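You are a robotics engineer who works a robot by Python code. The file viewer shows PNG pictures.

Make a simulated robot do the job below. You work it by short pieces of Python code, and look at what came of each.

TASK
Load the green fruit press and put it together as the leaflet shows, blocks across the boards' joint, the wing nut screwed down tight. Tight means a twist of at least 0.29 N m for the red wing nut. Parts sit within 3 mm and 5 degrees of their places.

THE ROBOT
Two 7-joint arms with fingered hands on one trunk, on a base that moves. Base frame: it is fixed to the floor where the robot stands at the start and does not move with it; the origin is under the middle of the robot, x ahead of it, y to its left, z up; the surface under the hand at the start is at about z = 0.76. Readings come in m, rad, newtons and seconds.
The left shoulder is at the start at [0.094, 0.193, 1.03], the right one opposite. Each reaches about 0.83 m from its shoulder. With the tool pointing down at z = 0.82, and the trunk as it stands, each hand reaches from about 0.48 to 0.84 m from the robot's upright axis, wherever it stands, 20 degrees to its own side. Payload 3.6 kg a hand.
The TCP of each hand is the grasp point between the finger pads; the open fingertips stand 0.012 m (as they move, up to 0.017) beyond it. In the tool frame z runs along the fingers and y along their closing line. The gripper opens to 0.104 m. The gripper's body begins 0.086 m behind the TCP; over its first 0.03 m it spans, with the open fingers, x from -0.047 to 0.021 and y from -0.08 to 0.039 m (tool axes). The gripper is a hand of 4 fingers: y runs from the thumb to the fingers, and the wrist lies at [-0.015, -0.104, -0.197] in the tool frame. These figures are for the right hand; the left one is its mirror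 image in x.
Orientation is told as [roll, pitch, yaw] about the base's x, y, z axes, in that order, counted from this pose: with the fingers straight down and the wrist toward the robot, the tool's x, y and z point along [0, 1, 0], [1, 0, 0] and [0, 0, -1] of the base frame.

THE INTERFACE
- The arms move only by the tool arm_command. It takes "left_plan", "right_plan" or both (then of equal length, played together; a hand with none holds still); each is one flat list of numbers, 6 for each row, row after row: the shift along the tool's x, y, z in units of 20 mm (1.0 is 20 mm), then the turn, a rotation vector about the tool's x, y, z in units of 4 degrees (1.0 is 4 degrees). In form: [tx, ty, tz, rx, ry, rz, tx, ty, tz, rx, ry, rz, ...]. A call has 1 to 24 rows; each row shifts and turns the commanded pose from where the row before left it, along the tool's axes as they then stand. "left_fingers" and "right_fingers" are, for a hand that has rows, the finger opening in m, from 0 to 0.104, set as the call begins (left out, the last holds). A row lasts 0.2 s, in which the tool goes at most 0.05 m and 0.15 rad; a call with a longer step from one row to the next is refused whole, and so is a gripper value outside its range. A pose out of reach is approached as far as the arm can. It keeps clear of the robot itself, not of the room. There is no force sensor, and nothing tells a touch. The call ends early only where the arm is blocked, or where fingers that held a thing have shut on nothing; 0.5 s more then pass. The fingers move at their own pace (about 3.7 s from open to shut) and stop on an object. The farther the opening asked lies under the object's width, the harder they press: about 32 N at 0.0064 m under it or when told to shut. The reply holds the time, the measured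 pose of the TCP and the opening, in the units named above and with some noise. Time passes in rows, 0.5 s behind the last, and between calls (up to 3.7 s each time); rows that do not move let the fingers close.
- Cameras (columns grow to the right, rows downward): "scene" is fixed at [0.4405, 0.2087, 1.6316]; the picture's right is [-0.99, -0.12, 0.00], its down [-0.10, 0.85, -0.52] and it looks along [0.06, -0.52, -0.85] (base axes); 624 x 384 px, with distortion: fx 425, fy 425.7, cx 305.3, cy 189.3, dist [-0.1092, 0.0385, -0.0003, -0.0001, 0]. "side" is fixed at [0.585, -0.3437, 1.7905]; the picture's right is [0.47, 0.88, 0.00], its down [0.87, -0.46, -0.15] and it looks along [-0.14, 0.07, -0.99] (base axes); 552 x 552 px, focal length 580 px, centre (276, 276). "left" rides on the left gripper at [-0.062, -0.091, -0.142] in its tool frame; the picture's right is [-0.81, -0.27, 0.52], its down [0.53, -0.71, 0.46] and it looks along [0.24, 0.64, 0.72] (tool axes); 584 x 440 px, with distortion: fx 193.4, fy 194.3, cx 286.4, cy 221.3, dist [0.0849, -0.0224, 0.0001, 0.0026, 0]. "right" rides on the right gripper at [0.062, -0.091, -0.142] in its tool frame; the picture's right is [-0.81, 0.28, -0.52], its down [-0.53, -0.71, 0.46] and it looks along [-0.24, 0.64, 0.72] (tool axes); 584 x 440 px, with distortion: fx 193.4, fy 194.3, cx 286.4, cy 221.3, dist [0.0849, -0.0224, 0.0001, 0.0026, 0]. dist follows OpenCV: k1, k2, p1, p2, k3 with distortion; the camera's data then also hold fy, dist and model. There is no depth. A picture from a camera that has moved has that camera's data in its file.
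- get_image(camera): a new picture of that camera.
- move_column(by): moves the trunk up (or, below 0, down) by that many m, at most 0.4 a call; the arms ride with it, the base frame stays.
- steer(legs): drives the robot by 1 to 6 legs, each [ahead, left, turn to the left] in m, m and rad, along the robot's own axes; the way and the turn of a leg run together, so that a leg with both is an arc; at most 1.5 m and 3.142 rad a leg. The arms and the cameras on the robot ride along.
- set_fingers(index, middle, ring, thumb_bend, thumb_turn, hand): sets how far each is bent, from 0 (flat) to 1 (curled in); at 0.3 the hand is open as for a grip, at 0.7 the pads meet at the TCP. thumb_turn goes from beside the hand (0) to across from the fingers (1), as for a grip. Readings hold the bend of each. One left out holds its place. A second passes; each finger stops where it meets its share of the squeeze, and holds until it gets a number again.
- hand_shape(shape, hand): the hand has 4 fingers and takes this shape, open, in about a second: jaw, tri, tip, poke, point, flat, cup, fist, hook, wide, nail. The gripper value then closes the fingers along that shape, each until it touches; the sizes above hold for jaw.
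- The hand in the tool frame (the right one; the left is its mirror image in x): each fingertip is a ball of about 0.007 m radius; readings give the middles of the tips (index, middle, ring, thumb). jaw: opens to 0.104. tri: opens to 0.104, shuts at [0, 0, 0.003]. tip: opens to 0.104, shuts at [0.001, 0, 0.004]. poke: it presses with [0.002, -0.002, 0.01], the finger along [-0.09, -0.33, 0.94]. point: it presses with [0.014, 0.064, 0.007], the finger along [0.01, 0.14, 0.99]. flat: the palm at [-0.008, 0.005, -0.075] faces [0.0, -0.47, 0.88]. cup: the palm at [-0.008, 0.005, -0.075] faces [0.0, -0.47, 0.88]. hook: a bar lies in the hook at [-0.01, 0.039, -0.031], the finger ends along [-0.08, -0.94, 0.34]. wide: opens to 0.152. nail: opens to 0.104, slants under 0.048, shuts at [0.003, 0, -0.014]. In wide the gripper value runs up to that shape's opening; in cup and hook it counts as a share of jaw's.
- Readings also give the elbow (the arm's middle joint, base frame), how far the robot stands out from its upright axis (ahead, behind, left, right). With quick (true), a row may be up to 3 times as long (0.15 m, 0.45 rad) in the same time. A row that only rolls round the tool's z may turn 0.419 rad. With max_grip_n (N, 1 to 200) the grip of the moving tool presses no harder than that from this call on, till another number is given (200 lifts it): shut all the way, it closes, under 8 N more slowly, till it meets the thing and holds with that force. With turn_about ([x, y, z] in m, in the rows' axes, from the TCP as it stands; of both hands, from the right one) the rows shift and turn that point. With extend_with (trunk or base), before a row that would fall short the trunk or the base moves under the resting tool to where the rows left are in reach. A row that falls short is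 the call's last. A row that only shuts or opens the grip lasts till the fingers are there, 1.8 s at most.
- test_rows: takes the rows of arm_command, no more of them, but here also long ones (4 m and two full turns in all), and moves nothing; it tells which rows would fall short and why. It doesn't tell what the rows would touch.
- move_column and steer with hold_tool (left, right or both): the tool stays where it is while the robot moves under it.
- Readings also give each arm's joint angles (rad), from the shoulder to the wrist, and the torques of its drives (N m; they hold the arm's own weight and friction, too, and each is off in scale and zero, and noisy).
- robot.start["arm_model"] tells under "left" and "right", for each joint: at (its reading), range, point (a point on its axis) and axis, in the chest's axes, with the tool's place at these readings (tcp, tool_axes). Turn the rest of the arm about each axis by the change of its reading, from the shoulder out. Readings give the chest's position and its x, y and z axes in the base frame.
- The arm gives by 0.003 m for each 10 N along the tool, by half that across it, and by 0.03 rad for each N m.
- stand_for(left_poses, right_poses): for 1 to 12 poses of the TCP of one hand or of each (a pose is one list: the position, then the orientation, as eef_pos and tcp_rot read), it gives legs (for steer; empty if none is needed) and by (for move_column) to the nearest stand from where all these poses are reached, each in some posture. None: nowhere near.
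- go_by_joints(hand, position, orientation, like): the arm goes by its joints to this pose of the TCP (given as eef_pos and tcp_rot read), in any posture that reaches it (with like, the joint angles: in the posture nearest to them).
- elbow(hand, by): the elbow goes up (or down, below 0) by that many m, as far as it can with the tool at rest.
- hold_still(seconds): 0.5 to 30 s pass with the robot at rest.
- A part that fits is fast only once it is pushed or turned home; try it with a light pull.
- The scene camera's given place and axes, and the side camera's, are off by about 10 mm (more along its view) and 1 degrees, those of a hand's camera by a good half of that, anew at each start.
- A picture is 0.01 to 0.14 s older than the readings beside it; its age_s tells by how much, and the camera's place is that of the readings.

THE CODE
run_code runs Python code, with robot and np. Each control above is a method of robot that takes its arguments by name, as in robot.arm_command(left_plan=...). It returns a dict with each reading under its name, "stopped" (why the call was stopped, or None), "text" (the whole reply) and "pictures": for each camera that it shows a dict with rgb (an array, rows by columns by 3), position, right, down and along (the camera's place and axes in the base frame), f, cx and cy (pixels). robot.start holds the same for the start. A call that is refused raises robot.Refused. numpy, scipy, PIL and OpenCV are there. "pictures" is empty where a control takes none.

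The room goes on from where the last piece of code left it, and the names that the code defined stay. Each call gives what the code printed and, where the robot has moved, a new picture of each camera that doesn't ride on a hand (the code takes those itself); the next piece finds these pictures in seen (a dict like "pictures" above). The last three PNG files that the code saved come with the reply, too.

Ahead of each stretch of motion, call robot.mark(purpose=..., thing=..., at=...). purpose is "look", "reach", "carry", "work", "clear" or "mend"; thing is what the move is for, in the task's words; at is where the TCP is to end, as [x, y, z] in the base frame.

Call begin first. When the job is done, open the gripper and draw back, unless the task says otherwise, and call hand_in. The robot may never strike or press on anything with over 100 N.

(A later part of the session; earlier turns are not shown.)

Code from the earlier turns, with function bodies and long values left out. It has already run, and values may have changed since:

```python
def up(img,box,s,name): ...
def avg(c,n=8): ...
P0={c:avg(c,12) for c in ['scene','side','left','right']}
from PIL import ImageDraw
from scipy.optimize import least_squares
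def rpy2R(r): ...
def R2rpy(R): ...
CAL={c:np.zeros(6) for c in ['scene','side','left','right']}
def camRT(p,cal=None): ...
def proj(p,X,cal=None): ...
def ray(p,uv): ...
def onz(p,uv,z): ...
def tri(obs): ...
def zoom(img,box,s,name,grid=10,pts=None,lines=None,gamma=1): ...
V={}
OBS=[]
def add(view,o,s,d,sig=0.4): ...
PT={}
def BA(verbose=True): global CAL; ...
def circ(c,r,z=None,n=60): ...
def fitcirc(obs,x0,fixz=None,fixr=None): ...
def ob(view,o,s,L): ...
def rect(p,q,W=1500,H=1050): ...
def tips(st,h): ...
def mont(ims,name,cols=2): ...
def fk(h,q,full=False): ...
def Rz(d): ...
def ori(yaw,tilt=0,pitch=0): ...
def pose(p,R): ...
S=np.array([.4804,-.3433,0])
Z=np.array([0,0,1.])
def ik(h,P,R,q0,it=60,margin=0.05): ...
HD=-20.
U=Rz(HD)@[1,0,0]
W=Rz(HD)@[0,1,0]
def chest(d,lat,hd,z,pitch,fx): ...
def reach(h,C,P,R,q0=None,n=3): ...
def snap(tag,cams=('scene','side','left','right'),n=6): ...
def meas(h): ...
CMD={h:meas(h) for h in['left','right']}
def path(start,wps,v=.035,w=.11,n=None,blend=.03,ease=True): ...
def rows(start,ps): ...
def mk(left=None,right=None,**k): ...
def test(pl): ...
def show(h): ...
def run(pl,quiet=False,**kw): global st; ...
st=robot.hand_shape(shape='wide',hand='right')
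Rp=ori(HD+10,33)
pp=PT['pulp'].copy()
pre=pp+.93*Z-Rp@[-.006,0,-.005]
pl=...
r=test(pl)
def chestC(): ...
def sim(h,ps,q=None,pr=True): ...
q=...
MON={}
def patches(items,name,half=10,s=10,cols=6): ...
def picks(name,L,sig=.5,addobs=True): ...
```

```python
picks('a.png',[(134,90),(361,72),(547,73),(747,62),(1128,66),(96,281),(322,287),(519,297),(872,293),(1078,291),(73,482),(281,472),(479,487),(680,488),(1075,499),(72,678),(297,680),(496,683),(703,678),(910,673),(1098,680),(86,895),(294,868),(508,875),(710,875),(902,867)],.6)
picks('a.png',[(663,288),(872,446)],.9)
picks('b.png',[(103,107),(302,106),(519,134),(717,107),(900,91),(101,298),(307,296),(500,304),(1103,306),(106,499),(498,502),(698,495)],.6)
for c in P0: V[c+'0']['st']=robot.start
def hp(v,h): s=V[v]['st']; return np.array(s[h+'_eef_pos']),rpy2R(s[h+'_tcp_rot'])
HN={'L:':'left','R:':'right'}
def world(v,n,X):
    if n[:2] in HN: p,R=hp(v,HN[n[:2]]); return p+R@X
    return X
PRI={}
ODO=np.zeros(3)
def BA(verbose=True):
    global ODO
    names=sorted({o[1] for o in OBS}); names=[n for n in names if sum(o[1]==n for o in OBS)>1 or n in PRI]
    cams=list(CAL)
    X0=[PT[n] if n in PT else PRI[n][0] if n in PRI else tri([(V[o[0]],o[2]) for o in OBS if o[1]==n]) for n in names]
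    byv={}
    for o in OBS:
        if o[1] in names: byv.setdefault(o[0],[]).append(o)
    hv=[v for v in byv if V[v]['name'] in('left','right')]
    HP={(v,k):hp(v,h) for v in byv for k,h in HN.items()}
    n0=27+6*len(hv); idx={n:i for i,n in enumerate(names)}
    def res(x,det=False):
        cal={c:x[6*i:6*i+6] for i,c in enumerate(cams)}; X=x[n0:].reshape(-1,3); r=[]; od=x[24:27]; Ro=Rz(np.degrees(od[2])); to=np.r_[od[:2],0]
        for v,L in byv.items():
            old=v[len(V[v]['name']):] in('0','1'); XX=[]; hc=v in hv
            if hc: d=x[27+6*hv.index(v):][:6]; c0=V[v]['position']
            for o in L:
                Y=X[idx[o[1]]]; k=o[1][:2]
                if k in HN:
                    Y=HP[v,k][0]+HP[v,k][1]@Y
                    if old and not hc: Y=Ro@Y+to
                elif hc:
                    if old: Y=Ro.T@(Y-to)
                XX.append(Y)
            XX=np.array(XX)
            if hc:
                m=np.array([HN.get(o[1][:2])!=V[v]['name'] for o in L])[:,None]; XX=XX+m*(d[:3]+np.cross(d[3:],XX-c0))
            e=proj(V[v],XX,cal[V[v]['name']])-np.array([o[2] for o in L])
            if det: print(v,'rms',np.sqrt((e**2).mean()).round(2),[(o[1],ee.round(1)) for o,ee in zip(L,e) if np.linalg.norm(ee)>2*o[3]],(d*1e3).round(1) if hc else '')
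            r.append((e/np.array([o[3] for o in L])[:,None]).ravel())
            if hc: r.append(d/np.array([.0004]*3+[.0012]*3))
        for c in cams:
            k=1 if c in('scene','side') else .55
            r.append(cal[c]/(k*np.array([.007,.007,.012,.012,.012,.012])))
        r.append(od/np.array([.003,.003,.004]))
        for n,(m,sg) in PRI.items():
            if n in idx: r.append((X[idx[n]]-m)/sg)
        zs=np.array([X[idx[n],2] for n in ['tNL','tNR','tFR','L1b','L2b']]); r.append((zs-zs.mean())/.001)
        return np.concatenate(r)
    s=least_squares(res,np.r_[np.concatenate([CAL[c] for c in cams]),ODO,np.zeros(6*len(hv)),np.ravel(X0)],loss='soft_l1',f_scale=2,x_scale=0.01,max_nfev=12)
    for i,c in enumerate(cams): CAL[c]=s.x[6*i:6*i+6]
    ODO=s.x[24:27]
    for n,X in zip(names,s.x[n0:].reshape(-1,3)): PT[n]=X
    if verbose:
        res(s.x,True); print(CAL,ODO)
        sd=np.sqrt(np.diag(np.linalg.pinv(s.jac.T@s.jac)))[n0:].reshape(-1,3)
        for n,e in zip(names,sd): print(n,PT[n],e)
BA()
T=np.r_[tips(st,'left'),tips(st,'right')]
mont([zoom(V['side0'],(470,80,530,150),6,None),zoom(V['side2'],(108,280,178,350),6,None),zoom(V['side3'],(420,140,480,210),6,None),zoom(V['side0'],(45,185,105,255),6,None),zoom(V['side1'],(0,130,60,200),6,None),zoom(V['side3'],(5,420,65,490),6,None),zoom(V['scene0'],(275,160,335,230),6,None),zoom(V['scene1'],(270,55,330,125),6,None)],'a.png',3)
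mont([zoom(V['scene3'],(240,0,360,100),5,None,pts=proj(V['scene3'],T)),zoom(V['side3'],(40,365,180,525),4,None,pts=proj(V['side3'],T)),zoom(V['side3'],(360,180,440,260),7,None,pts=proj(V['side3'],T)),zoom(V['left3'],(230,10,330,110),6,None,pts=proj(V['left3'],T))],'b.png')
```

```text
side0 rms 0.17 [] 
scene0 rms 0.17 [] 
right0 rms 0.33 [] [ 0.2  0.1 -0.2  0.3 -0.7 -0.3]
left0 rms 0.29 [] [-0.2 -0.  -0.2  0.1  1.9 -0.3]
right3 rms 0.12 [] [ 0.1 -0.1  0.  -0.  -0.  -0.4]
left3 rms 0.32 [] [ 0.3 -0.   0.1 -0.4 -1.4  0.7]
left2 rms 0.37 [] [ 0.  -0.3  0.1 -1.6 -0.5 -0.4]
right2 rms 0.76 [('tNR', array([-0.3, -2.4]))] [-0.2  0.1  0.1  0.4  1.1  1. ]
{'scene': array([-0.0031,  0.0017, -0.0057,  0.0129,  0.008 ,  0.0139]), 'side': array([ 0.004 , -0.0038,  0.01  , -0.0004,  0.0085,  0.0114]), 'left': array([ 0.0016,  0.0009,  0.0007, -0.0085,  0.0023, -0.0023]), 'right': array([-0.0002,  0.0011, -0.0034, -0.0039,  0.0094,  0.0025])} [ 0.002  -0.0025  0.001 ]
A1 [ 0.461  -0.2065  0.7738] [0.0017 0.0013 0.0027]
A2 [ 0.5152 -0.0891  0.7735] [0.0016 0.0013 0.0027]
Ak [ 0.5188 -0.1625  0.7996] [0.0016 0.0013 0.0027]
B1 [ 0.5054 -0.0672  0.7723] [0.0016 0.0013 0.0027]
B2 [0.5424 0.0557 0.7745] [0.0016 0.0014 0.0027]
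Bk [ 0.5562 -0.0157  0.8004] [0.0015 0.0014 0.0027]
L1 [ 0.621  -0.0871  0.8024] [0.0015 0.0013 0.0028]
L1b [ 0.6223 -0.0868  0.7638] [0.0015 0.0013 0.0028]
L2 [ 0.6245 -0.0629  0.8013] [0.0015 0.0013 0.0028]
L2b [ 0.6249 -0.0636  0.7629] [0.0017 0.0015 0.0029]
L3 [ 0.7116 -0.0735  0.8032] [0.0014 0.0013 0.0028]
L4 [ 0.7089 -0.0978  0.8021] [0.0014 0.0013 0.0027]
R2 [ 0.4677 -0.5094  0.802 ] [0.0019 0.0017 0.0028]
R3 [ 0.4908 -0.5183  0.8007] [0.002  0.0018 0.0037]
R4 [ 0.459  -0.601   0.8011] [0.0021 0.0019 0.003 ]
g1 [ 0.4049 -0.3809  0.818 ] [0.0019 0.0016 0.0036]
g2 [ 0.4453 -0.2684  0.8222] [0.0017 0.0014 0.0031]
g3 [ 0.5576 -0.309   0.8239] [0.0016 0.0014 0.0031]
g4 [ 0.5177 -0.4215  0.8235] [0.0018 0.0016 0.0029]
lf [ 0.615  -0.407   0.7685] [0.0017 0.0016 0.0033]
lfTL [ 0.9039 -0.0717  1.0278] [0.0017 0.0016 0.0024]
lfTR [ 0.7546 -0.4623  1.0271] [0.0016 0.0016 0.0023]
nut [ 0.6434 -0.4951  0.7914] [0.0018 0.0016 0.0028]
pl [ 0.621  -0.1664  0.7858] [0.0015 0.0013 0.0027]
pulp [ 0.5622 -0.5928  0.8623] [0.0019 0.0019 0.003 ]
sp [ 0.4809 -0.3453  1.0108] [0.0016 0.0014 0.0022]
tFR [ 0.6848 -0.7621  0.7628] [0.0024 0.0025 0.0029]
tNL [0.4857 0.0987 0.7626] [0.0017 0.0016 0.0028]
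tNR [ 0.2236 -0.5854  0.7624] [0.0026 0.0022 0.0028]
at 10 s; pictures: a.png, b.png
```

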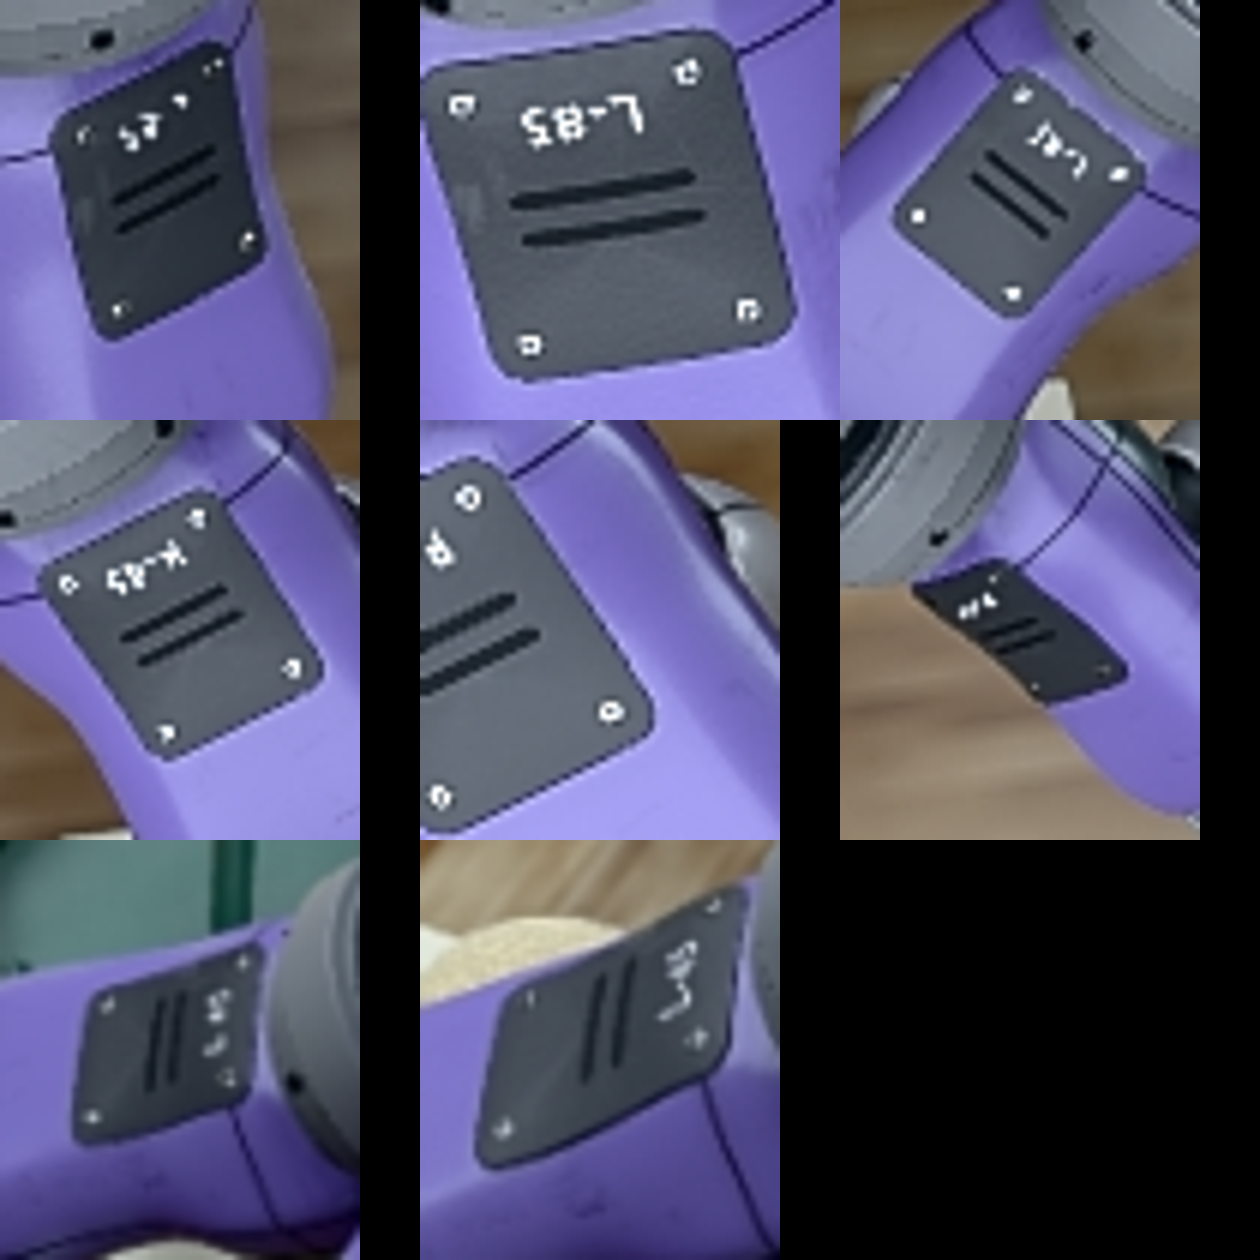

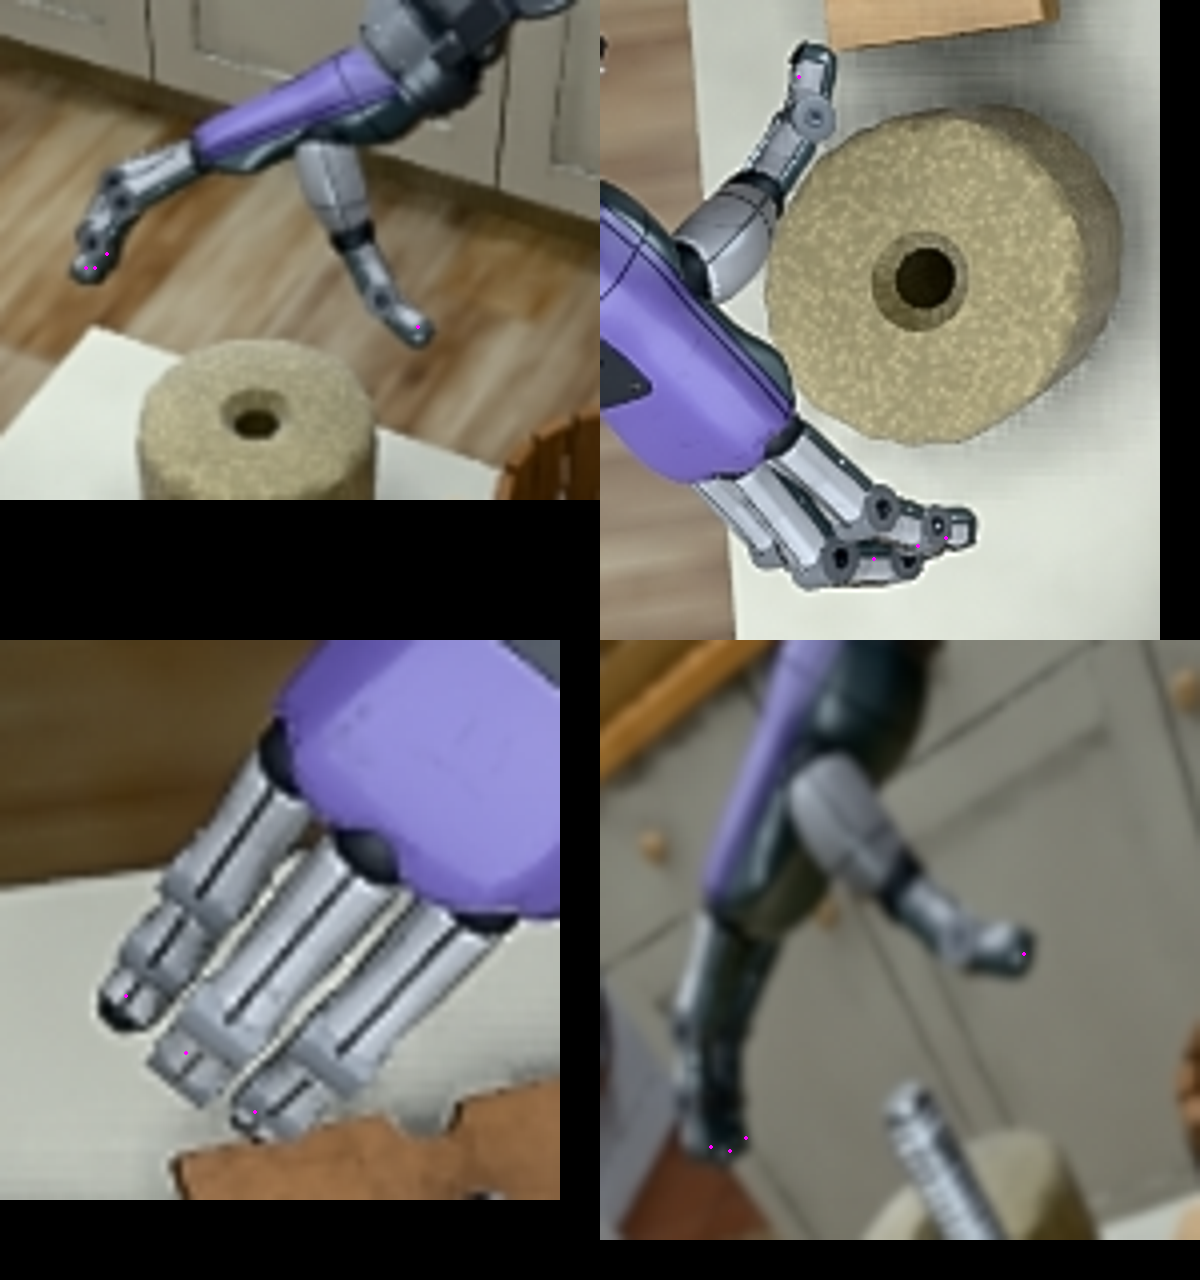

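```python
def addh(view,o,s,off,pre,d,sig=.6):
    for k,v in d.items(): OBS.append((view,pre+k,np.array(o)+(np.array(v)-off)/s,sig))
addh('side0',(470,80),6,(0,0),'L:',dict(a=(86,135),b=(213,67),c=(120,309),d=(249,240)))
addh('side2',(108,280),6,(420,0),'L:',dict(a=(461,106),b=(687,72),c=(529,345),d=(748,309)),1.)
addh('side3',(420,140),6,(840,0),'L:',dict(a=(1022,95),b=(1119,174),c=(918,215),d=(1013,293)))
addh('side0',(45,185),6,(0,420),'R:',dict(a=(197,518),b=(68,583),c=(291,668),d=(166,733)))
addh('side1',(0,130),6,(420,420),'R:',dict(a=(468,498),c=(610,711),d=(440,797)),1.)
addh('side3',(5,420),6,(840,420),'R:',dict(a=(997,578),c=(1104,671),d=(1036,688)))
addh('scene0',(275,160),6,(0,840),'L:',dict(a=(244,962),b=(228,1077),c=(108,1004),d=(92,1117)))
addh('scene1',(270,55),6,(420,840),'L:',dict(a=(713,905),b=(699,1038),c=(529,999),d=(504,1129)),1.)
for k in 'abcd':
    X=tri([(V[o[0]],o[2]) for o in OBS if o[1]=='L:'+k and o[0][-1]=='0']); p,R=hp('side0','left'); PT['L:'+k]=R.T@(X-p); PT['R:'+k]=PT['L:'+k]*[-1,1,1]
OBS[:]=[o for o in OBS if (o[0],o[1])!=('right2','tNR')]
BA()
```

```text
side0 rms 0.23 [] 
scene0 rms 0.21 [] 
right0 rms 0.32 [] [ 0.2 -0.1  0.1 -0.2 -1.2 -0.7]
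left0 rms 0.27 [] [-0.1  0.1 -0.2  0.6  1.1  0. ]
right3 rms 0.1 [] [ 0.1  0.1  0.   0.3 -0.2  0.1]
left3 rms 0.28 [] [ 0.1 -0.1  0.1 -0.5 -0.4 -0. ]
left2 rms 0.32 [] [ 0.  -0.1  0.1 -0.9 -0.4 -0.2]
right2 rms 0.38 [] [-0.2  0.2 -0.1  0.5  1.1  0.8]
side2 rms 0.14 [] 
side3 rms 0.14 [] 
side1 rms 1.09 [] 
scene1 rms 0.47 [] 
{'scene': array([-0.0069,  0.0016, -0.0037,  0.0143,  0.0108,  0.0109]), 'side': array([0.0039, 0.0025, 0.01  , 0.0027, 0.0061, 0.0101]), 'left': array([ 0.0016, -0.001 ,  0.004 , -0.0097,  0.0051, -0.0048]), 'right': array([ 0.0032,  0.001 , -0.0005, -0.0053,  0.0091,  0.0001])} [ 0.0007 -0.0034  0.0014]
A1 [ 0.4621 -0.2098  0.7706] [0.0015 0.0012 0.0026]
A2 [ 0.5163 -0.0921  0.7702] [0.0014 0.0011 0.0025]
Ak [ 0.5201 -0.1656  0.7963] [0.0013 0.001  0.0025]
B1 [ 0.5064 -0.0702  0.7689] [0.0014 0.0011 0.0025]
B2 [0.5433 0.0532 0.771 ] [0.0014 0.0011 0.0025]
Bk [ 0.5574 -0.0183  0.7968] [0.0013 0.0011 0.0025]
L1 [ 0.6225 -0.0898  0.7989] [0.0013 0.001  0.0026]
L1b [ 0.6236 -0.0897  0.7607] [0.0013 0.001  0.0025]
L2 [ 0.6259 -0.0656  0.7977] [0.0012 0.001  0.0026]
L2b [ 0.626  -0.0662  0.7599] [0.0015 0.0012 0.0027]
L3 [ 0.7132 -0.0761  0.7994] [0.0012 0.0009 0.0026]
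L4 [ 0.7106 -0.1005  0.7983] [0.0012 0.0009 0.0025]
L:a [ 0.0038 -0.0225 -0.1317] [0.0011 0.0011 0.0021]
L:b [ 0.028  -0.0224 -0.1318] [0.0011 0.001  0.0021]
L:c [ 0.0034  0.002  -0.113 ] [0.0011 0.001  0.0021]
L:d [ 0.0281  0.002  -0.1137] [0.0011 0.001  0.0021]
R2 [ 0.4695 -0.5133  0.7998] [0.0017 0.0016 0.0026]
R3 [ 0.4927 -0.5222  0.7987] [0.0017 0.0016 0.0035]
R4 [ 0.4609 -0.6051  0.7987] [0.0018 0.0017 0.0028]
R:a [ 0.0034 -0.0231 -0.1327] [0.0021 0.0017 0.0017]
R:c [ 0.0032  0.0017 -0.1146] [0.0021 0.0017 0.0017]
R:d [-0.0211  0.0012 -0.1138] [0.0021 0.0017 0.0018]
g1 [ 0.4063 -0.3849  0.8151] [0.0017 0.0015 0.0034]
g2 [ 0.4467 -0.272   0.8191] [0.0015 0.0012 0.0029]
g3 [ 0.5594 -0.3124  0.821 ] [0.0014 0.0011 0.0029]
g4 [ 0.5195 -0.4253  0.8207] [0.0016 0.0014 0.0028]
lf [ 0.6168 -0.4106  0.7654] [0.0015 0.0014 0.0031]
lfTL [ 0.9064 -0.0733  1.024 ] [0.0013 0.0011 0.0022]
lfTR [ 0.7575 -0.4653  1.0243] [0.0014 0.0012 0.0021]
nut [ 0.6453 -0.4988  0.7886] [0.0016 0.0014 0.0025]
pl [ 0.6226 -0.1695  0.7823] [0.0013 0.001  0.0025]
pulp [ 0.5644 -0.5968  0.8594] [0.0017 0.0016 0.0028]
sp [ 0.4831 -0.3487  1.0085] [0.0013 0.0011 0.0021]
tFR [ 0.6872 -0.7664  0.7598] [0.0022 0.0022 0.0027]
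tNL [0.4864 0.0962 0.7596] [0.0015 0.0012 0.0026]
tNR [ 0.2248 -0.5903  0.7601] [0.0023 0.0023 0.0026]
at 10 s; pictures: none, as the robot has not moved
```

```python
import copy
SAVE=(copy.deepcopy(CAL),copy.deepcopy(PT),ODO.copy())
for k,x in dict(a=.0028,c=.0028,b=.0272,d=.0272).items():
    PRI['L:'+k]=(np.r_[x,PT['L:'+k][1:]],np.array([.0004,.01,.01])); PRI['R:'+k]=(np.r_[-x,PT['L:'+k][1:]],np.array([.0004,.01,.01]))
BA()
T=np.r_[tips(st,'left'),tips(st,'right')]
T0=np.r_[tips(robot.start,'left'),tips(robot.start,'right')]
mont([zoom(V['scene3'],(240,0,360,100),4,None,pts=proj(V['scene3'],T)),zoom(V['side3'],(40,365,180,525),3.5,None,pts=proj(V['side3'],T)),zoom(V['side3'],(360,180,440,260),6,None,pts=proj(V['side3'],T)),zoom(V['left3'],(230,10,330,110),5,None,pts=proj(V['left3'],T)),zoom(P0['right'],(230,190,330,350),3.5,None,pts=proj(P0['right'],T0),gamma=.7),zoom(P0['left'],(220,190,330,350),3.5,None,pts=proj(P0['left'],T0),gamma=.7)],'b.png',3)
```

```text
side0 rms 0.27 [] 
scene0 rms 0.21 [] 
right0 rms 0.32 [] [ 0.2  0.   0.2  0.3 -1.9 -1.2]
left0 rms 0.28 [] [-0.1  0.1 -0.1  0.7  0.9 -0.4]
right3 rms 0.14 [] [ 0.   0.  -0.1 -0.2  0.   0.4]
left3 rms 0.34 [] [ 0.1 -0.1  0.2 -0.8 -0.7  0.2]
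left2 rms 0.31 [] [-0.1 -0.1 -0.  -0.9  0.1 -0. ]
right2 rms 0.38 [] [-0.2  0.2 -0.1  0.6  1.3  0.9]
side2 rms 0.35 [] 
side3 rms 0.21 [] 
side1 rms 1.5 [('R:a', array([0.6, 2.1])), ('R:c', array([0.6, 2.1]))] 
scene1 rms 0.47 [] 
{'scene': array([-0.0055,  0.0053, -0.0064,  0.0168,  0.0115,  0.0104]), 'side': array([0.0045, 0.0016, 0.0061, 0.0031, 0.0035, 0.01  ]), 'left': array([ 0.0037, -0.0012,  0.003 , -0.0111,  0.0067, -0.0064]), 'right': array([ 0.0064,  0.0045, -0.0004, -0.0054,  0.0088, -0.0018])} [-0.      0.0013 -0.0014]
A1 [ 0.4596 -0.2103  0.7668] [0.001  0.0011 0.0022]
A2 [ 0.5142 -0.0917  0.7664] [0.0009 0.001  0.0022]
Ak [ 0.518  -0.1657  0.7926] [0.0009 0.001  0.0021]
B1 [ 0.5042 -0.0697  0.7651] [0.0008 0.001  0.0022]
B2 [0.5414 0.0545 0.7671] [0.0008 0.001  0.0021]
Bk [ 0.5556 -0.0174  0.7929] [0.0008 0.001  0.0021]
L1 [ 0.6211 -0.0894  0.795 ] [0.0009 0.0009 0.0022]
L1b [ 0.6221 -0.0893  0.7567] [0.0009 0.001  0.0021]
L2 [ 0.6246 -0.065   0.7938] [0.0009 0.0009 0.0022]
L2b [ 0.6246 -0.0656  0.7561] [0.0012 0.0012 0.0023]
L3 [ 0.7124 -0.0755  0.7954] [0.001  0.0009 0.0022]
L4 [ 0.7099 -0.1001  0.794 ] [0.001  0.0009 0.002 ]
L:a [ 0.0025 -0.0238 -0.1311] [0.0003 0.001  0.0019]
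L:b [ 0.0269 -0.0237 -0.1311] [0.0003 0.0009 0.0019]
L:c [ 0.0023  0.0009 -0.1123] [0.0003 0.0009 0.0019]
L:d [ 0.027   0.0009 -0.1129] [0.0003 0.0009 0.0019]
R2 [ 0.4672 -0.5164  0.7958] [0.0015 0.0012 0.0022]
R3 [ 0.4905 -0.5253  0.7945] [0.0015 0.0013 0.0032]
R4 [ 0.4587 -0.6087  0.7953] [0.0016 0.0013 0.0024]
R:a [-0.0025 -0.0241 -0.1321] [0.0004 0.0016 0.0016]
R:b [-0.0272 -0.0253 -0.1275] [0.0004 0.0023 0.004 ]
R:c [-0.0025  0.001  -0.1139] [0.0004 0.0016 0.0016]
R:d [-0.027   0.0005 -0.1132] [0.0004 0.0016 0.0016]
g1 [ 0.4034 -0.3866  0.8116] [0.0013 0.0012 0.0031]
g2 [ 0.4441 -0.2728  0.8155] [0.0011 0.0011 0.0026]
g3 [ 0.5577 -0.3136  0.8173] [0.0012 0.001  0.0026]
g4 [ 0.5175 -0.4274  0.8171] [0.0013 0.0012 0.0024]
lf [ 0.6155 -0.4126  0.7614] [0.0014 0.0012 0.0028]
lfTL [ 0.9069 -0.0724  1.0211] [0.0013 0.0011 0.0019]
lfTR [ 0.7577 -0.4673  1.0216] [0.0013 0.0009 0.0017]
nut [ 0.6443 -0.5015  0.7847] [0.0015 0.0011 0.0021]
pl [ 0.6213 -0.1696  0.7779] [0.001 0.001 0.002]
pulp [ 0.563  -0.6002  0.8562] [0.0016 0.0013 0.0024]
sp [ 0.4811 -0.3498  1.0063] [0.001  0.0009 0.0018]
tFR [ 0.6866 -0.7711  0.756 ] [0.0022 0.0018 0.0022]
tNL [0.484  0.0978 0.7557] [0.0008 0.0012 0.0022]
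tNR [ 0.2203 -0.5941  0.7562] [0.0018 0.0018 0.0022]
at 10 s; pictures: b.png
```

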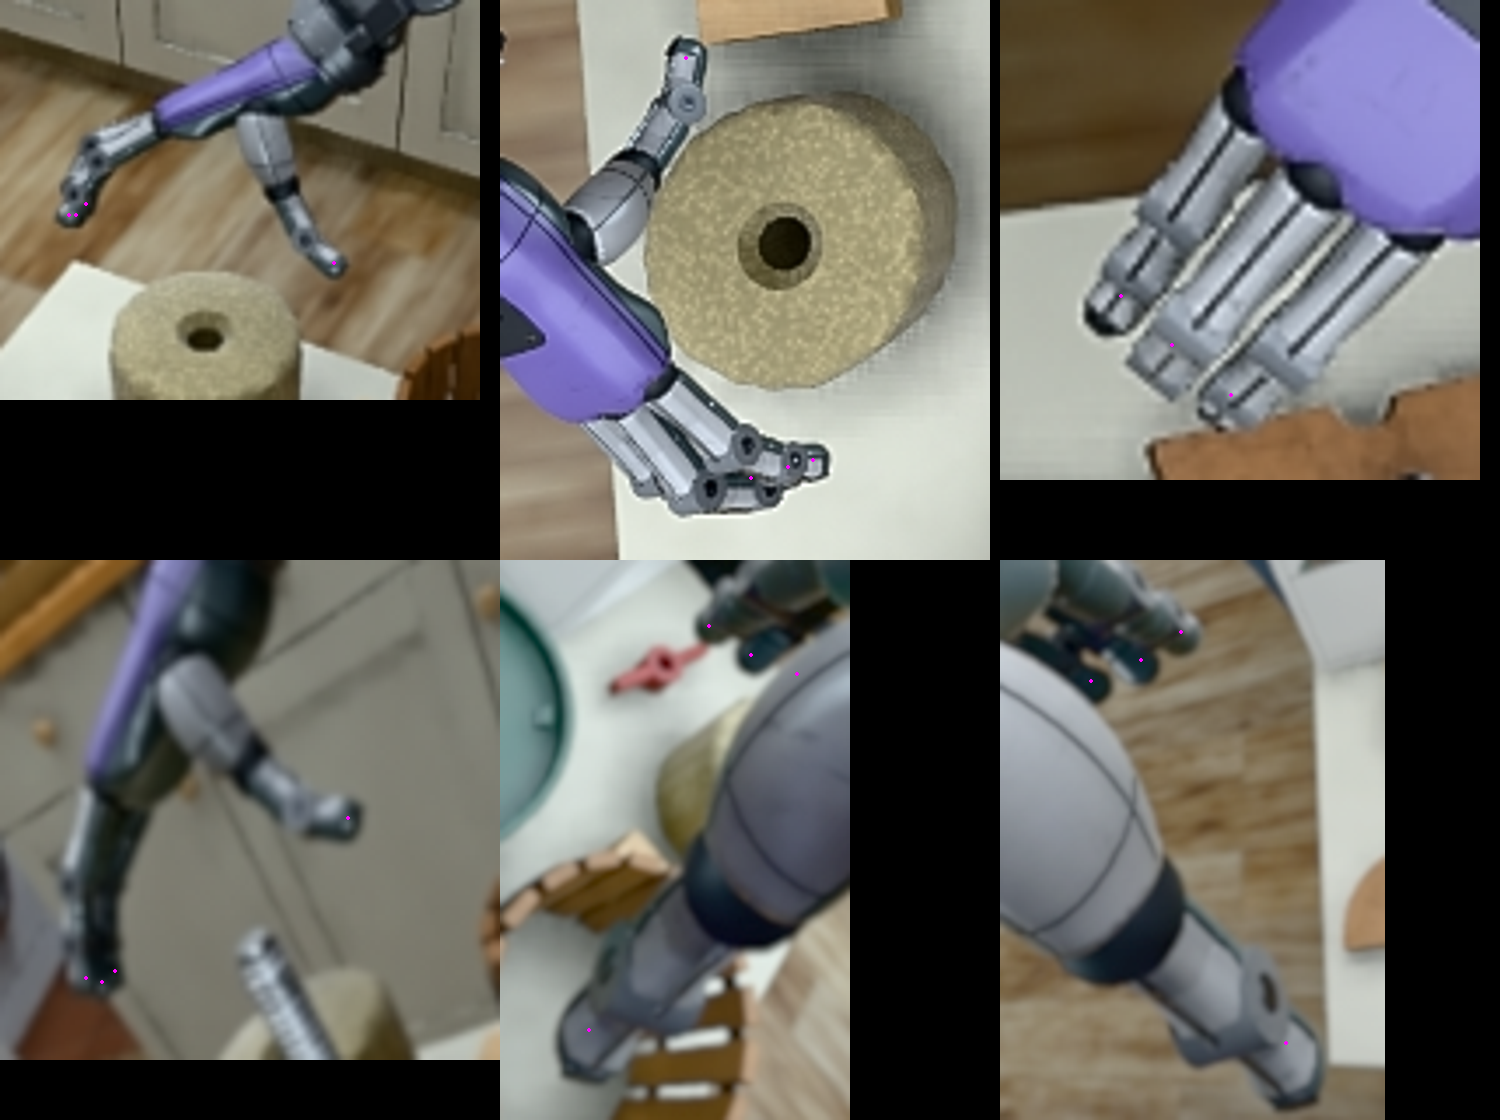

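```python
OBS[:]=[o for o in OBS if o[0] not in('side1','scene1')]
ft=robot.start
addh('right0',(230,190),3.5,(500,560),'R:',dict(t0=(711,625),t1=(756,655),t3=(588,1038)),1.5)
addh('left0',(220,190),3.5,(1000,560),'L:',dict(t0=(1183,636),t1=(1141,665),t2=(1094,685),t3=(1288,1057)),1.5)
for i in range(4):
    PRI[f'R:t{i}']=(np.array(ft['right_fingertips'][i]),.0007); PRI[f'L:t{i}']=(np.array(ft['left_fingertips'][i]),.0007)
PRI['L1b']=(np.array([.62,-.09,.76]),np.array([1,1,.003]))
BA()
p,R=hp('side3','right')
for n,a,b in [('tIP',(456,360),(1231,177)),('tMCP',(423,287),(1172,255)),('tB',(390,172),(1100,345)),('iPIP',(142,242),(1305,617)),('iDIP',(113,290),(1368,637)),('iMCP',(238,195),(1200,537)),('palm',(290,205),(1200,455))]:
    print(n,R.T@(tri([(V['scene3'],np.array([240,0])+np.array(a)/6),(V['side3'],np.array([0,355])+(np.array(b)-[810,0])/4.5)])-p))
# jaw-open links, on the plane x=0.008
def onplane(pv,uv,p0,n):
    t,d=ray(pv,uv); return t+d*((p0-t)@n)/(d@n)
p,R=hp('side0','right')
for n,a,x in [('tIP',(475,272),.008),('tMCP',(456,195),.006),('tB',(437,70),.008),('iPIP',(163,222),.018),('iDIP',(130,265),.015),('iMCP',(225,112),.015)]:
    print('jaw',n,R.T@(onplane(V['scene0'],np.array([330,20])+np.array(a)/6,p+R[:,0]*x,R[:,0])-p))
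```

```text
side0 rms 0.22 [] 
scene0 rms 0.17 [] 
right0 rms 0.39 [] [ 0.2  0.1  0.1  0.5 -1.6 -1. ]
left0 rms 0.34 [] [-0.1  0.2 -0.1  0.9  0.7 -0.3]
right3 rms 0.16 [] [ 0.   0.  -0.2 -0.3  0.1  0.2]
left3 rms 0.36 [] [ 0.  -0.3  0.2 -1.4 -0.5 -0.1]
left2 rms 0.31 [] [-0.1 -0.1 -0.  -0.9  0.3 -0. ]
right2 rms 0.38 [] [-0.2  0.2 -0.1  0.7  1.4  1. ]
side2 rms 0.29 [] 
side3 rms 0.18 [] 
{'scene': array([-0.0053,  0.0052, -0.006 ,  0.0171,  0.0104,  0.0096]), 'side': array([0.0044, 0.0007, 0.0056, 0.0014, 0.004 , 0.0086]), 'left': array([ 0.0031, -0.0026,  0.0033, -0.0125,  0.0062, -0.0067]), 'right': array([ 0.0066,  0.0039,  0.0002, -0.0042,  0.0083, -0.0021])} [-0.0001  0.001  -0.0011]
A1 [ 0.4605 -0.2104  0.7676] [0.0008 0.0009 0.0017]
A2 [ 0.5149 -0.0919  0.7672] [0.0008 0.0009 0.0017]
Ak [ 0.5188 -0.1658  0.7934] [0.0008 0.0008 0.0016]
B1 [ 0.5049 -0.0699  0.7659] [0.0008 0.0009 0.0017]
B2 [0.5419 0.0542 0.7679] [0.0008 0.001  0.0017]
Bk [ 0.5561 -0.0175  0.7937] [0.0008 0.0009 0.0017]
L1 [ 0.6217 -0.0894  0.7958] [0.0008 0.0009 0.0018]
L1b [ 0.6228 -0.0893  0.7577] [0.0009 0.0009 0.0016]
L2 [ 0.6251 -0.065   0.7946] [0.0008 0.0009 0.0018]
L2b [ 0.6251 -0.0657  0.7569] [0.0011 0.0011 0.0018]
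L3 [ 0.713  -0.0754  0.7963] [0.0009 0.0009 0.0018]
L4 [ 0.7106 -0.0999  0.7946] [0.0009 0.0009 0.0015]
L:a [ 0.0026 -0.0238 -0.1316] [0.0003 0.0008 0.0016]
L:b [ 0.027  -0.0237 -0.1317] [0.0003 0.0008 0.0016]
L:c [ 0.0024  0.0009 -0.1129] [0.0003 0.0008 0.0016]
L:d [ 0.027   0.0009 -0.1135] [0.0003 0.0007 0.0016]
L:t0 [-0.006   0.0581  0.003 ] [0.0007 0.0007 0.0007]
L:t1 [0.0105 0.0589 0.0041] [0.0007 0.0007 0.0007]
L:t2 [0.0281 0.06   0.0005] [0.0007 0.0007 0.0007]
L:t3 [ 0.0001 -0.0585  0.0025] [0.0006 0.0007 0.0007]
R2 [ 0.4684 -0.5164  0.7962] [0.0011 0.0009 0.0018]
R3 [ 0.4917 -0.5253  0.795 ] [0.0011 0.001  0.003 ]
R4 [ 0.4599 -0.6087  0.7958] [0.0011 0.001  0.0021]
R:a [-0.0025 -0.0231 -0.1319] [0.0004 0.0011 0.0013]
R:b [-0.0272 -0.025  -0.1275] [0.0004 0.002  0.0038]
R:c [-0.0026  0.002  -0.1136] [0.0004 0.0011 0.0013]
R:d [-0.027   0.0016 -0.113 ] [0.0004 0.0012 0.0013]
R:t0 [0.0059 0.0588 0.0038] [0.0007 0.0007 0.0007]
R:t1 [-0.0114  0.0588  0.0036] [0.0007 0.0007 0.0007]
R:t3 [-0.0002 -0.0592  0.0021] [0.0006 0.0006 0.0007]
g1 [ 0.4045 -0.3867  0.8122] [0.001  0.001  0.0029]
g2 [ 0.445  -0.2729  0.8163] [0.0009 0.0009 0.0022]
g3 [ 0.5586 -0.3135  0.818 ] [0.001  0.0009 0.0023]
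g4 [ 0.5186 -0.4273  0.8176] [0.001 0.001 0.002]
lf [ 0.6166 -0.4125  0.762 ] [0.0011 0.0011 0.0024]
lfTL [ 0.9072 -0.0722  1.0217] [0.0013 0.0011 0.0015]
lfTR [ 0.7586 -0.4671  1.022 ] [0.001  0.0008 0.0012]
nut [ 0.6454 -0.5014  0.7851] [0.0011 0.0009 0.0016]
pl [ 0.6221 -0.1695  0.7784] [0.0009 0.0009 0.0016]
pulp [ 0.5642 -0.6002  0.8566] [0.0012 0.001  0.002 ]
sp [ 0.4819 -0.3498  1.0068] [0.0007 0.0007 0.0013]
tFR [ 0.6881 -0.7709  0.7567] [0.0017 0.0016 0.0018]
tNL [0.4845 0.0974 0.7565] [0.0008 0.0011 0.0017]
tNR [ 0.222  -0.5942  0.7568] [0.0014 0.0014 0.0017]
tIP [ 0.007  -0.064  -0.0266]
tMCP [ 0.0026 -0.0457 -0.0516]
tB [ 0.0142 -0.0273 -0.0931]
iPIP [ 0.0156  0.0675 -0.0501]
iDIP [ 0.0131  0.0796 -0.0287]
iMCP [ 0.0091  0.0337 -0.0736]
palm [ 0.0185  0.0105 -0.0741]
jaw tIP [ 0.008  -0.0541 -0.0153]
jaw tMCP [ 0.006  -0.0427 -0.0432]
jaw tB [ 0.008  -0.0281 -0.0897]
jaw iPIP [ 0.018   0.0469 -0.0332]
jaw iDIP [ 0.015   0.0554 -0.0125]
jaw iMCP [ 0.015   0.0325 -0.0739]
at 10 s; pictures: none, as the robot has not moved
```

```python
S=PT['sp']*[1,1,0]; ZT=.757
pp=PT['pulp']*[1,1,0]
def ov(v,box,s,curves,pts=None,gamma=1): return zoom(V[v],box,s,None,lines=[proj(V[v],c) for c in curves],pts=None if pts is None else proj(V[v],pts),gamma=gamma)
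def auto(v,X,half,px,curves=(),pts=None,gamma=1):
    uv=proj(V[v],X)[0]; Rc,t=camRT(V[v]); h=int(half*V[v]['f']/((X-t)@Rc[:,2])); o=np.round(uv).astype(int)-h; s=px/(2*h)
    print(v,'origin',o,'scale',round(s,4)); ZM[v]=(o,s)
    return ov(v,(o[0],o[1],o[0]+2*h,o[1]+2*h),s,curves,pts,gamma)
ZM={}
cv=[circ(pp,.063,.851),circ(pp,.063,ZT+.005),circ(pp,.019,.8566)]
mont([auto(v,pp+.83*Z,.095,600,cv) for v in['side3','scene3','right3','left3']],'a.png')
Rp=ori(HD+10,32,8)
th=np.array([0,-.061,.001]); ft=np.array(st['right_fingertips']); ft[3]=th
g=pp-Rp@[.001,.0085,-.006]; g[2]=.8566-.009-(Rp@th)[2]
for t in ft: X=g+Rp@t; print(X,np.linalg.norm((X-pp)[:2])-.007)
print(g,CMD['right'][0])
```

```text
side3 origin [ 65 374] scale 5.0847
scene3 origin [256  54] scale 8.3333
right3 origin [223 225] scale 4.1096
left3 origin [262  85] scale 10.0
[ 0.638  -0.613   0.8434] 0.06790481805074951
[ 0.6351 -0.6259  0.8333] 0.06841555156364805
[ 0.6314 -0.6428  0.8284] 0.07259617582793061
[ 0.496  -0.5853  0.8476] 0.06278224922515434
[ 0.5555 -0.5963  0.84  ] [ 0.5633 -0.582   0.9291]
at 10 s; pictures: a.png
```

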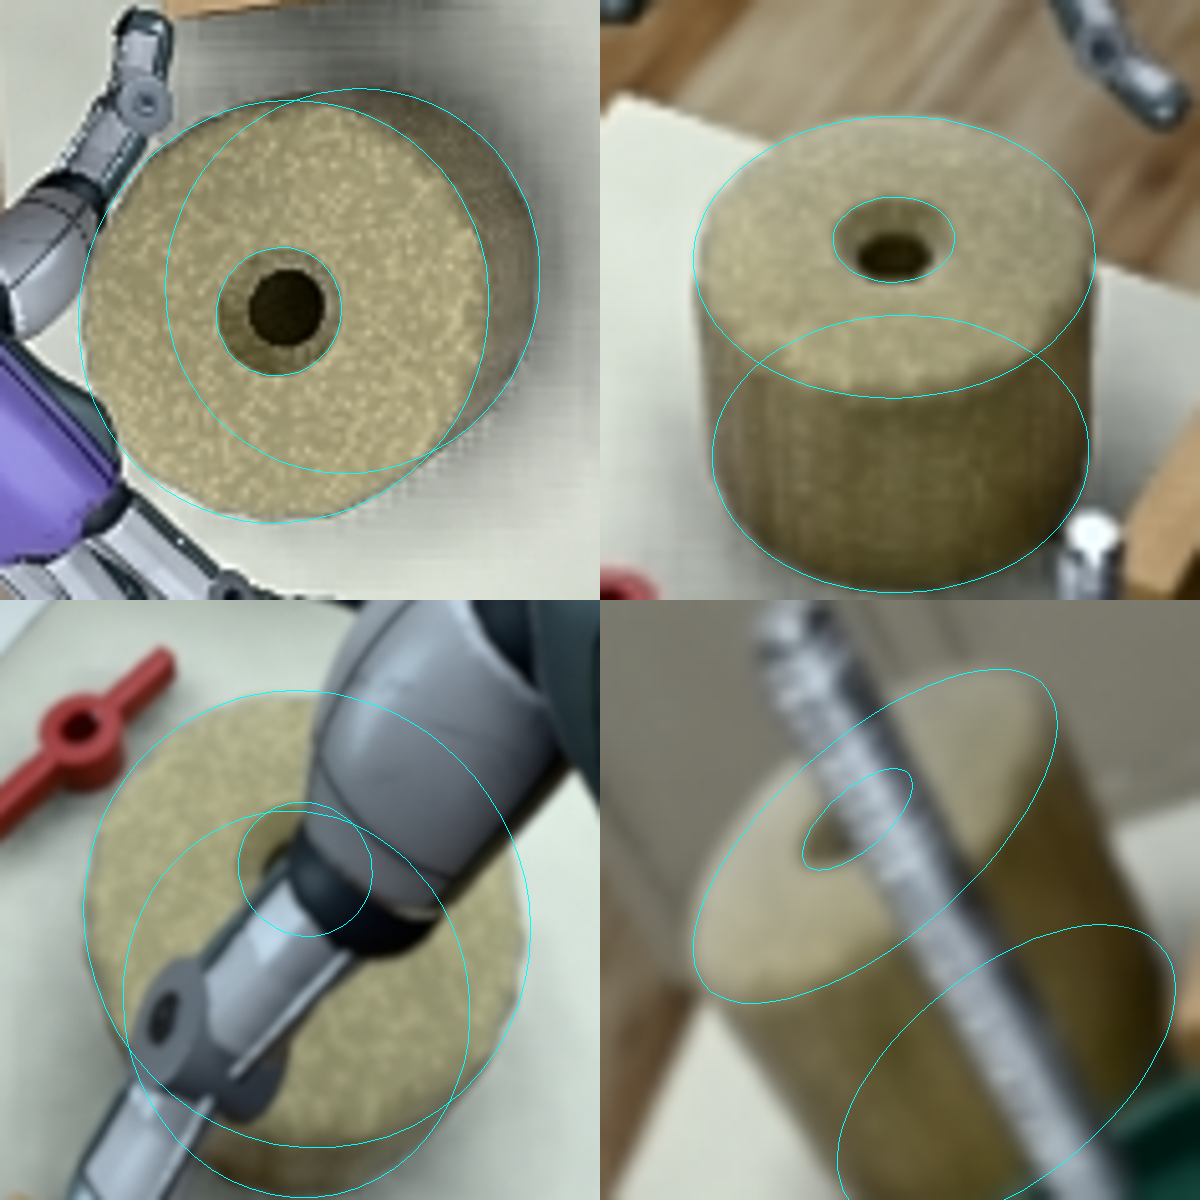

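```python
def mark(purpose,thing,at): robot.mark(purpose=purpose,thing=thing,at=[float(x) for x in at])
g[2]-=.004
yv=Rz(HD+10)@[1,0,0]
pl=mk(right=[(g+.04*Z+.004*yv,Rp),(g,Rp)],v=.018,blend=.01)
mark('reach','fruit pulp',g)
run(pl)
tau0=np.array(st['right_joint torques'])
snap(4)
def hold(h,n=1): return {k:[CMD[k]]*n for k in ([h] if isinstance(h,str) else h)}
mont([auto(v,pp+.85*Z,.12,600,[],tips(st,'right')) for v in['side4','scene4','right4','left4']],'a.png')
```

```text
t 11.6 chest [0.1247, -0.2327, 1.1945]
right pos [ 0.5557 -0.5966  0.8367] err mm [ 0.2 -0.3  0.7] rot err deg [ 0.   -0.15  0.14] w 0.1514 bend [0.14, 0.16, 0.13, 0.0, 1.0]
   tips [[0.0062, 0.0828, -0.014], [-0.0103, 0.0836, -0.0124], [-0.0276, 0.0836, -0.0174], [-0.0006, -0.0835, -0.0152]]
   q [-1.14, 2.286, 1.009, 1.361, 2.388, -0.401, -0.044] tau [15.77, -0.59, 7.13, -1.42, 0.19, 0.58, -0.04] elbow [0.2075, -0.702, 1.1635]
side4 origin [ 45 359] scale 3.9474
scene4 origin [245  39] scale 6.5217
right4 origin [150 103] scale 2.2059
left4 origin [251  71] scale 7.8947
at 12 s; pictures: scene, side, a.png
```

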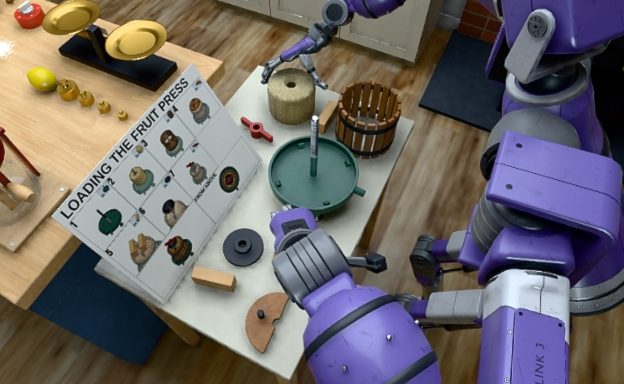

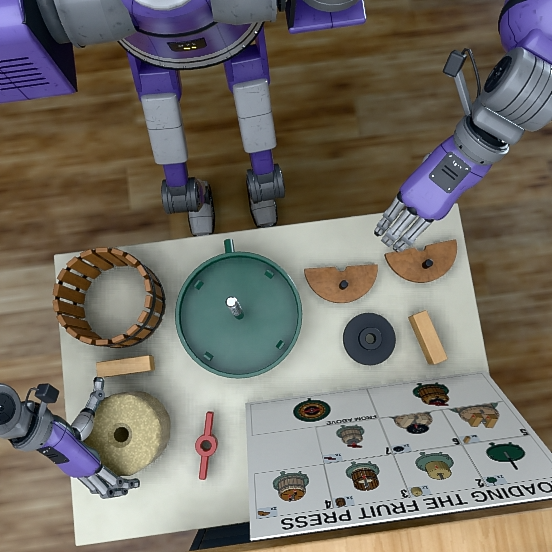

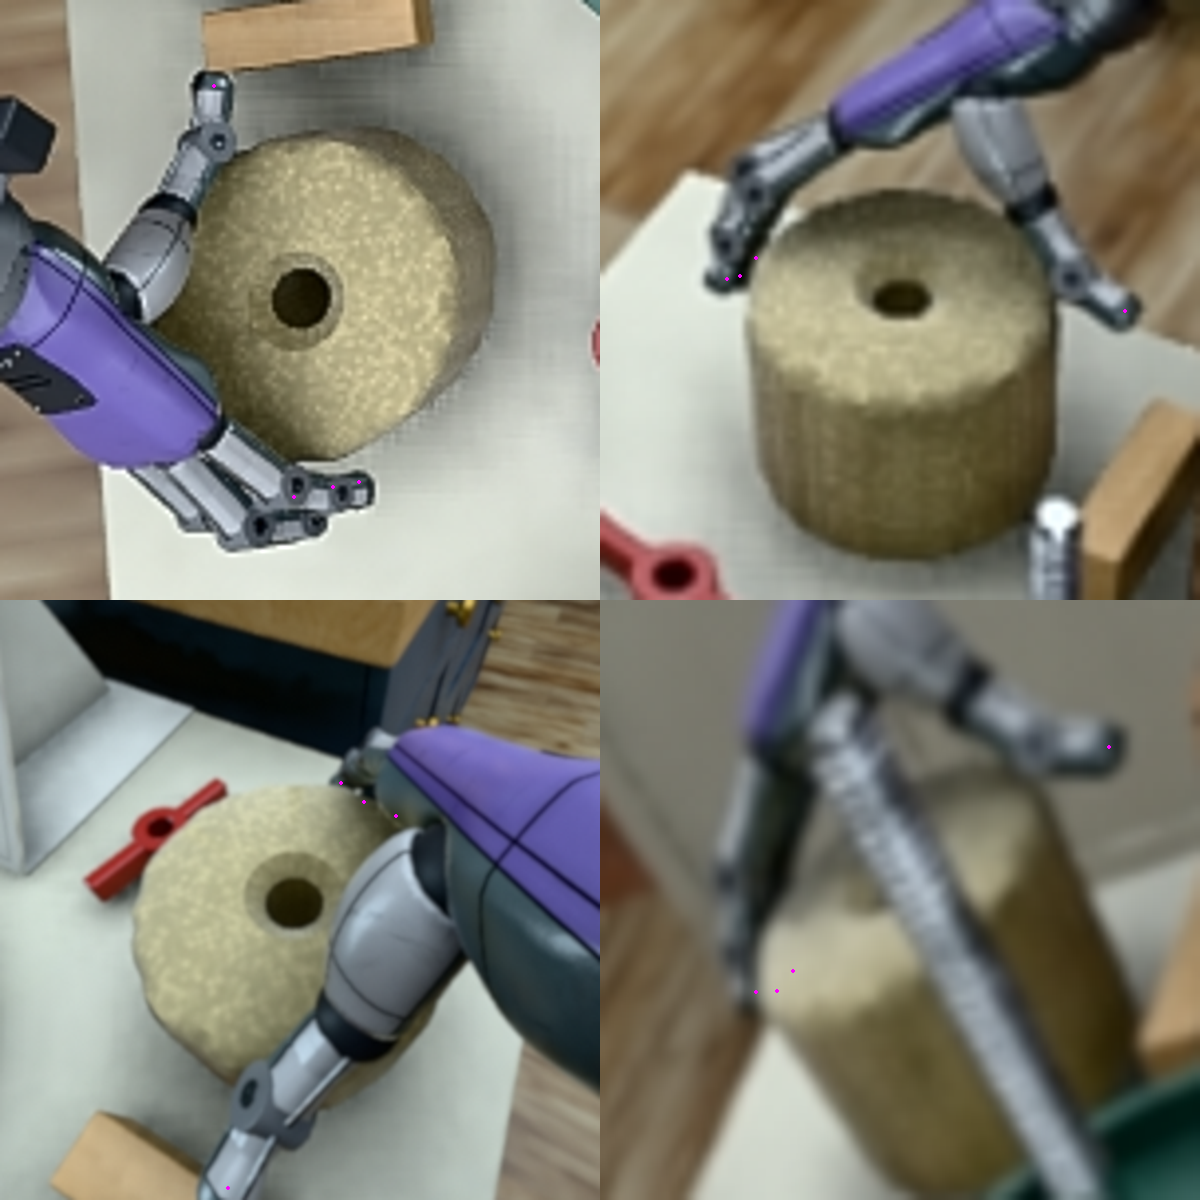

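```python
run(hold('right',1),right_fingers=0.0,max_grip_n=25)
snap(5)
print(tips(st,'right'),np.linalg.norm((tips(st,'right')-pp)[:,:2],axis=1))
mont([auto(v,pp+.85*Z,.12,600,[circ(pp,.019,.8566)],tips(st,'right')) for v in['side5','scene5','right5','left5']],'a.png')
```

```text
t 14.5 chest [0.1246, -0.2328, 1.1945]
right pos [ 0.5573 -0.5977  0.8377] err mm [ 1.8 -1.4  1.7] rot err deg [-0.04 -0.38 -0.03] w 0.1335 bend [0.22, 0.22, 0.23, 0.0, 1.0]
   tips [[0.0066, 0.0736, -0.0078], [-0.0112, 0.074, -0.0059], [-0.0286, 0.0702, -0.0064], [-0.0002, -0.063, -0.0026]]
   q [-1.136, 2.283, 1.005, 1.367, 2.384, -0.396, -0.04] tau [13.83, 0.16, 5.7, -1.17, 0.23, -0.24, -0.07] elbow [0.2075, -0.702, 1.1635]
[[ 0.6307 -0.6092  0.838 ]
 [ 0.6272 -0.6229  0.827 ]
 [ 0.6197 -0.6368  0.8187]
 [ 0.4958 -0.5884  0.8481]] [0.0671 0.067  0.0665 0.0694]
side5 origin [ 45 359] scale 3.9474
scene5 origin [245  39] scale 6.5217
right5 origin [148 105] scale 2.2059
left5 origin [251  71] scale 7.8947
at 15 s; pictures: scene, side, a.png
```

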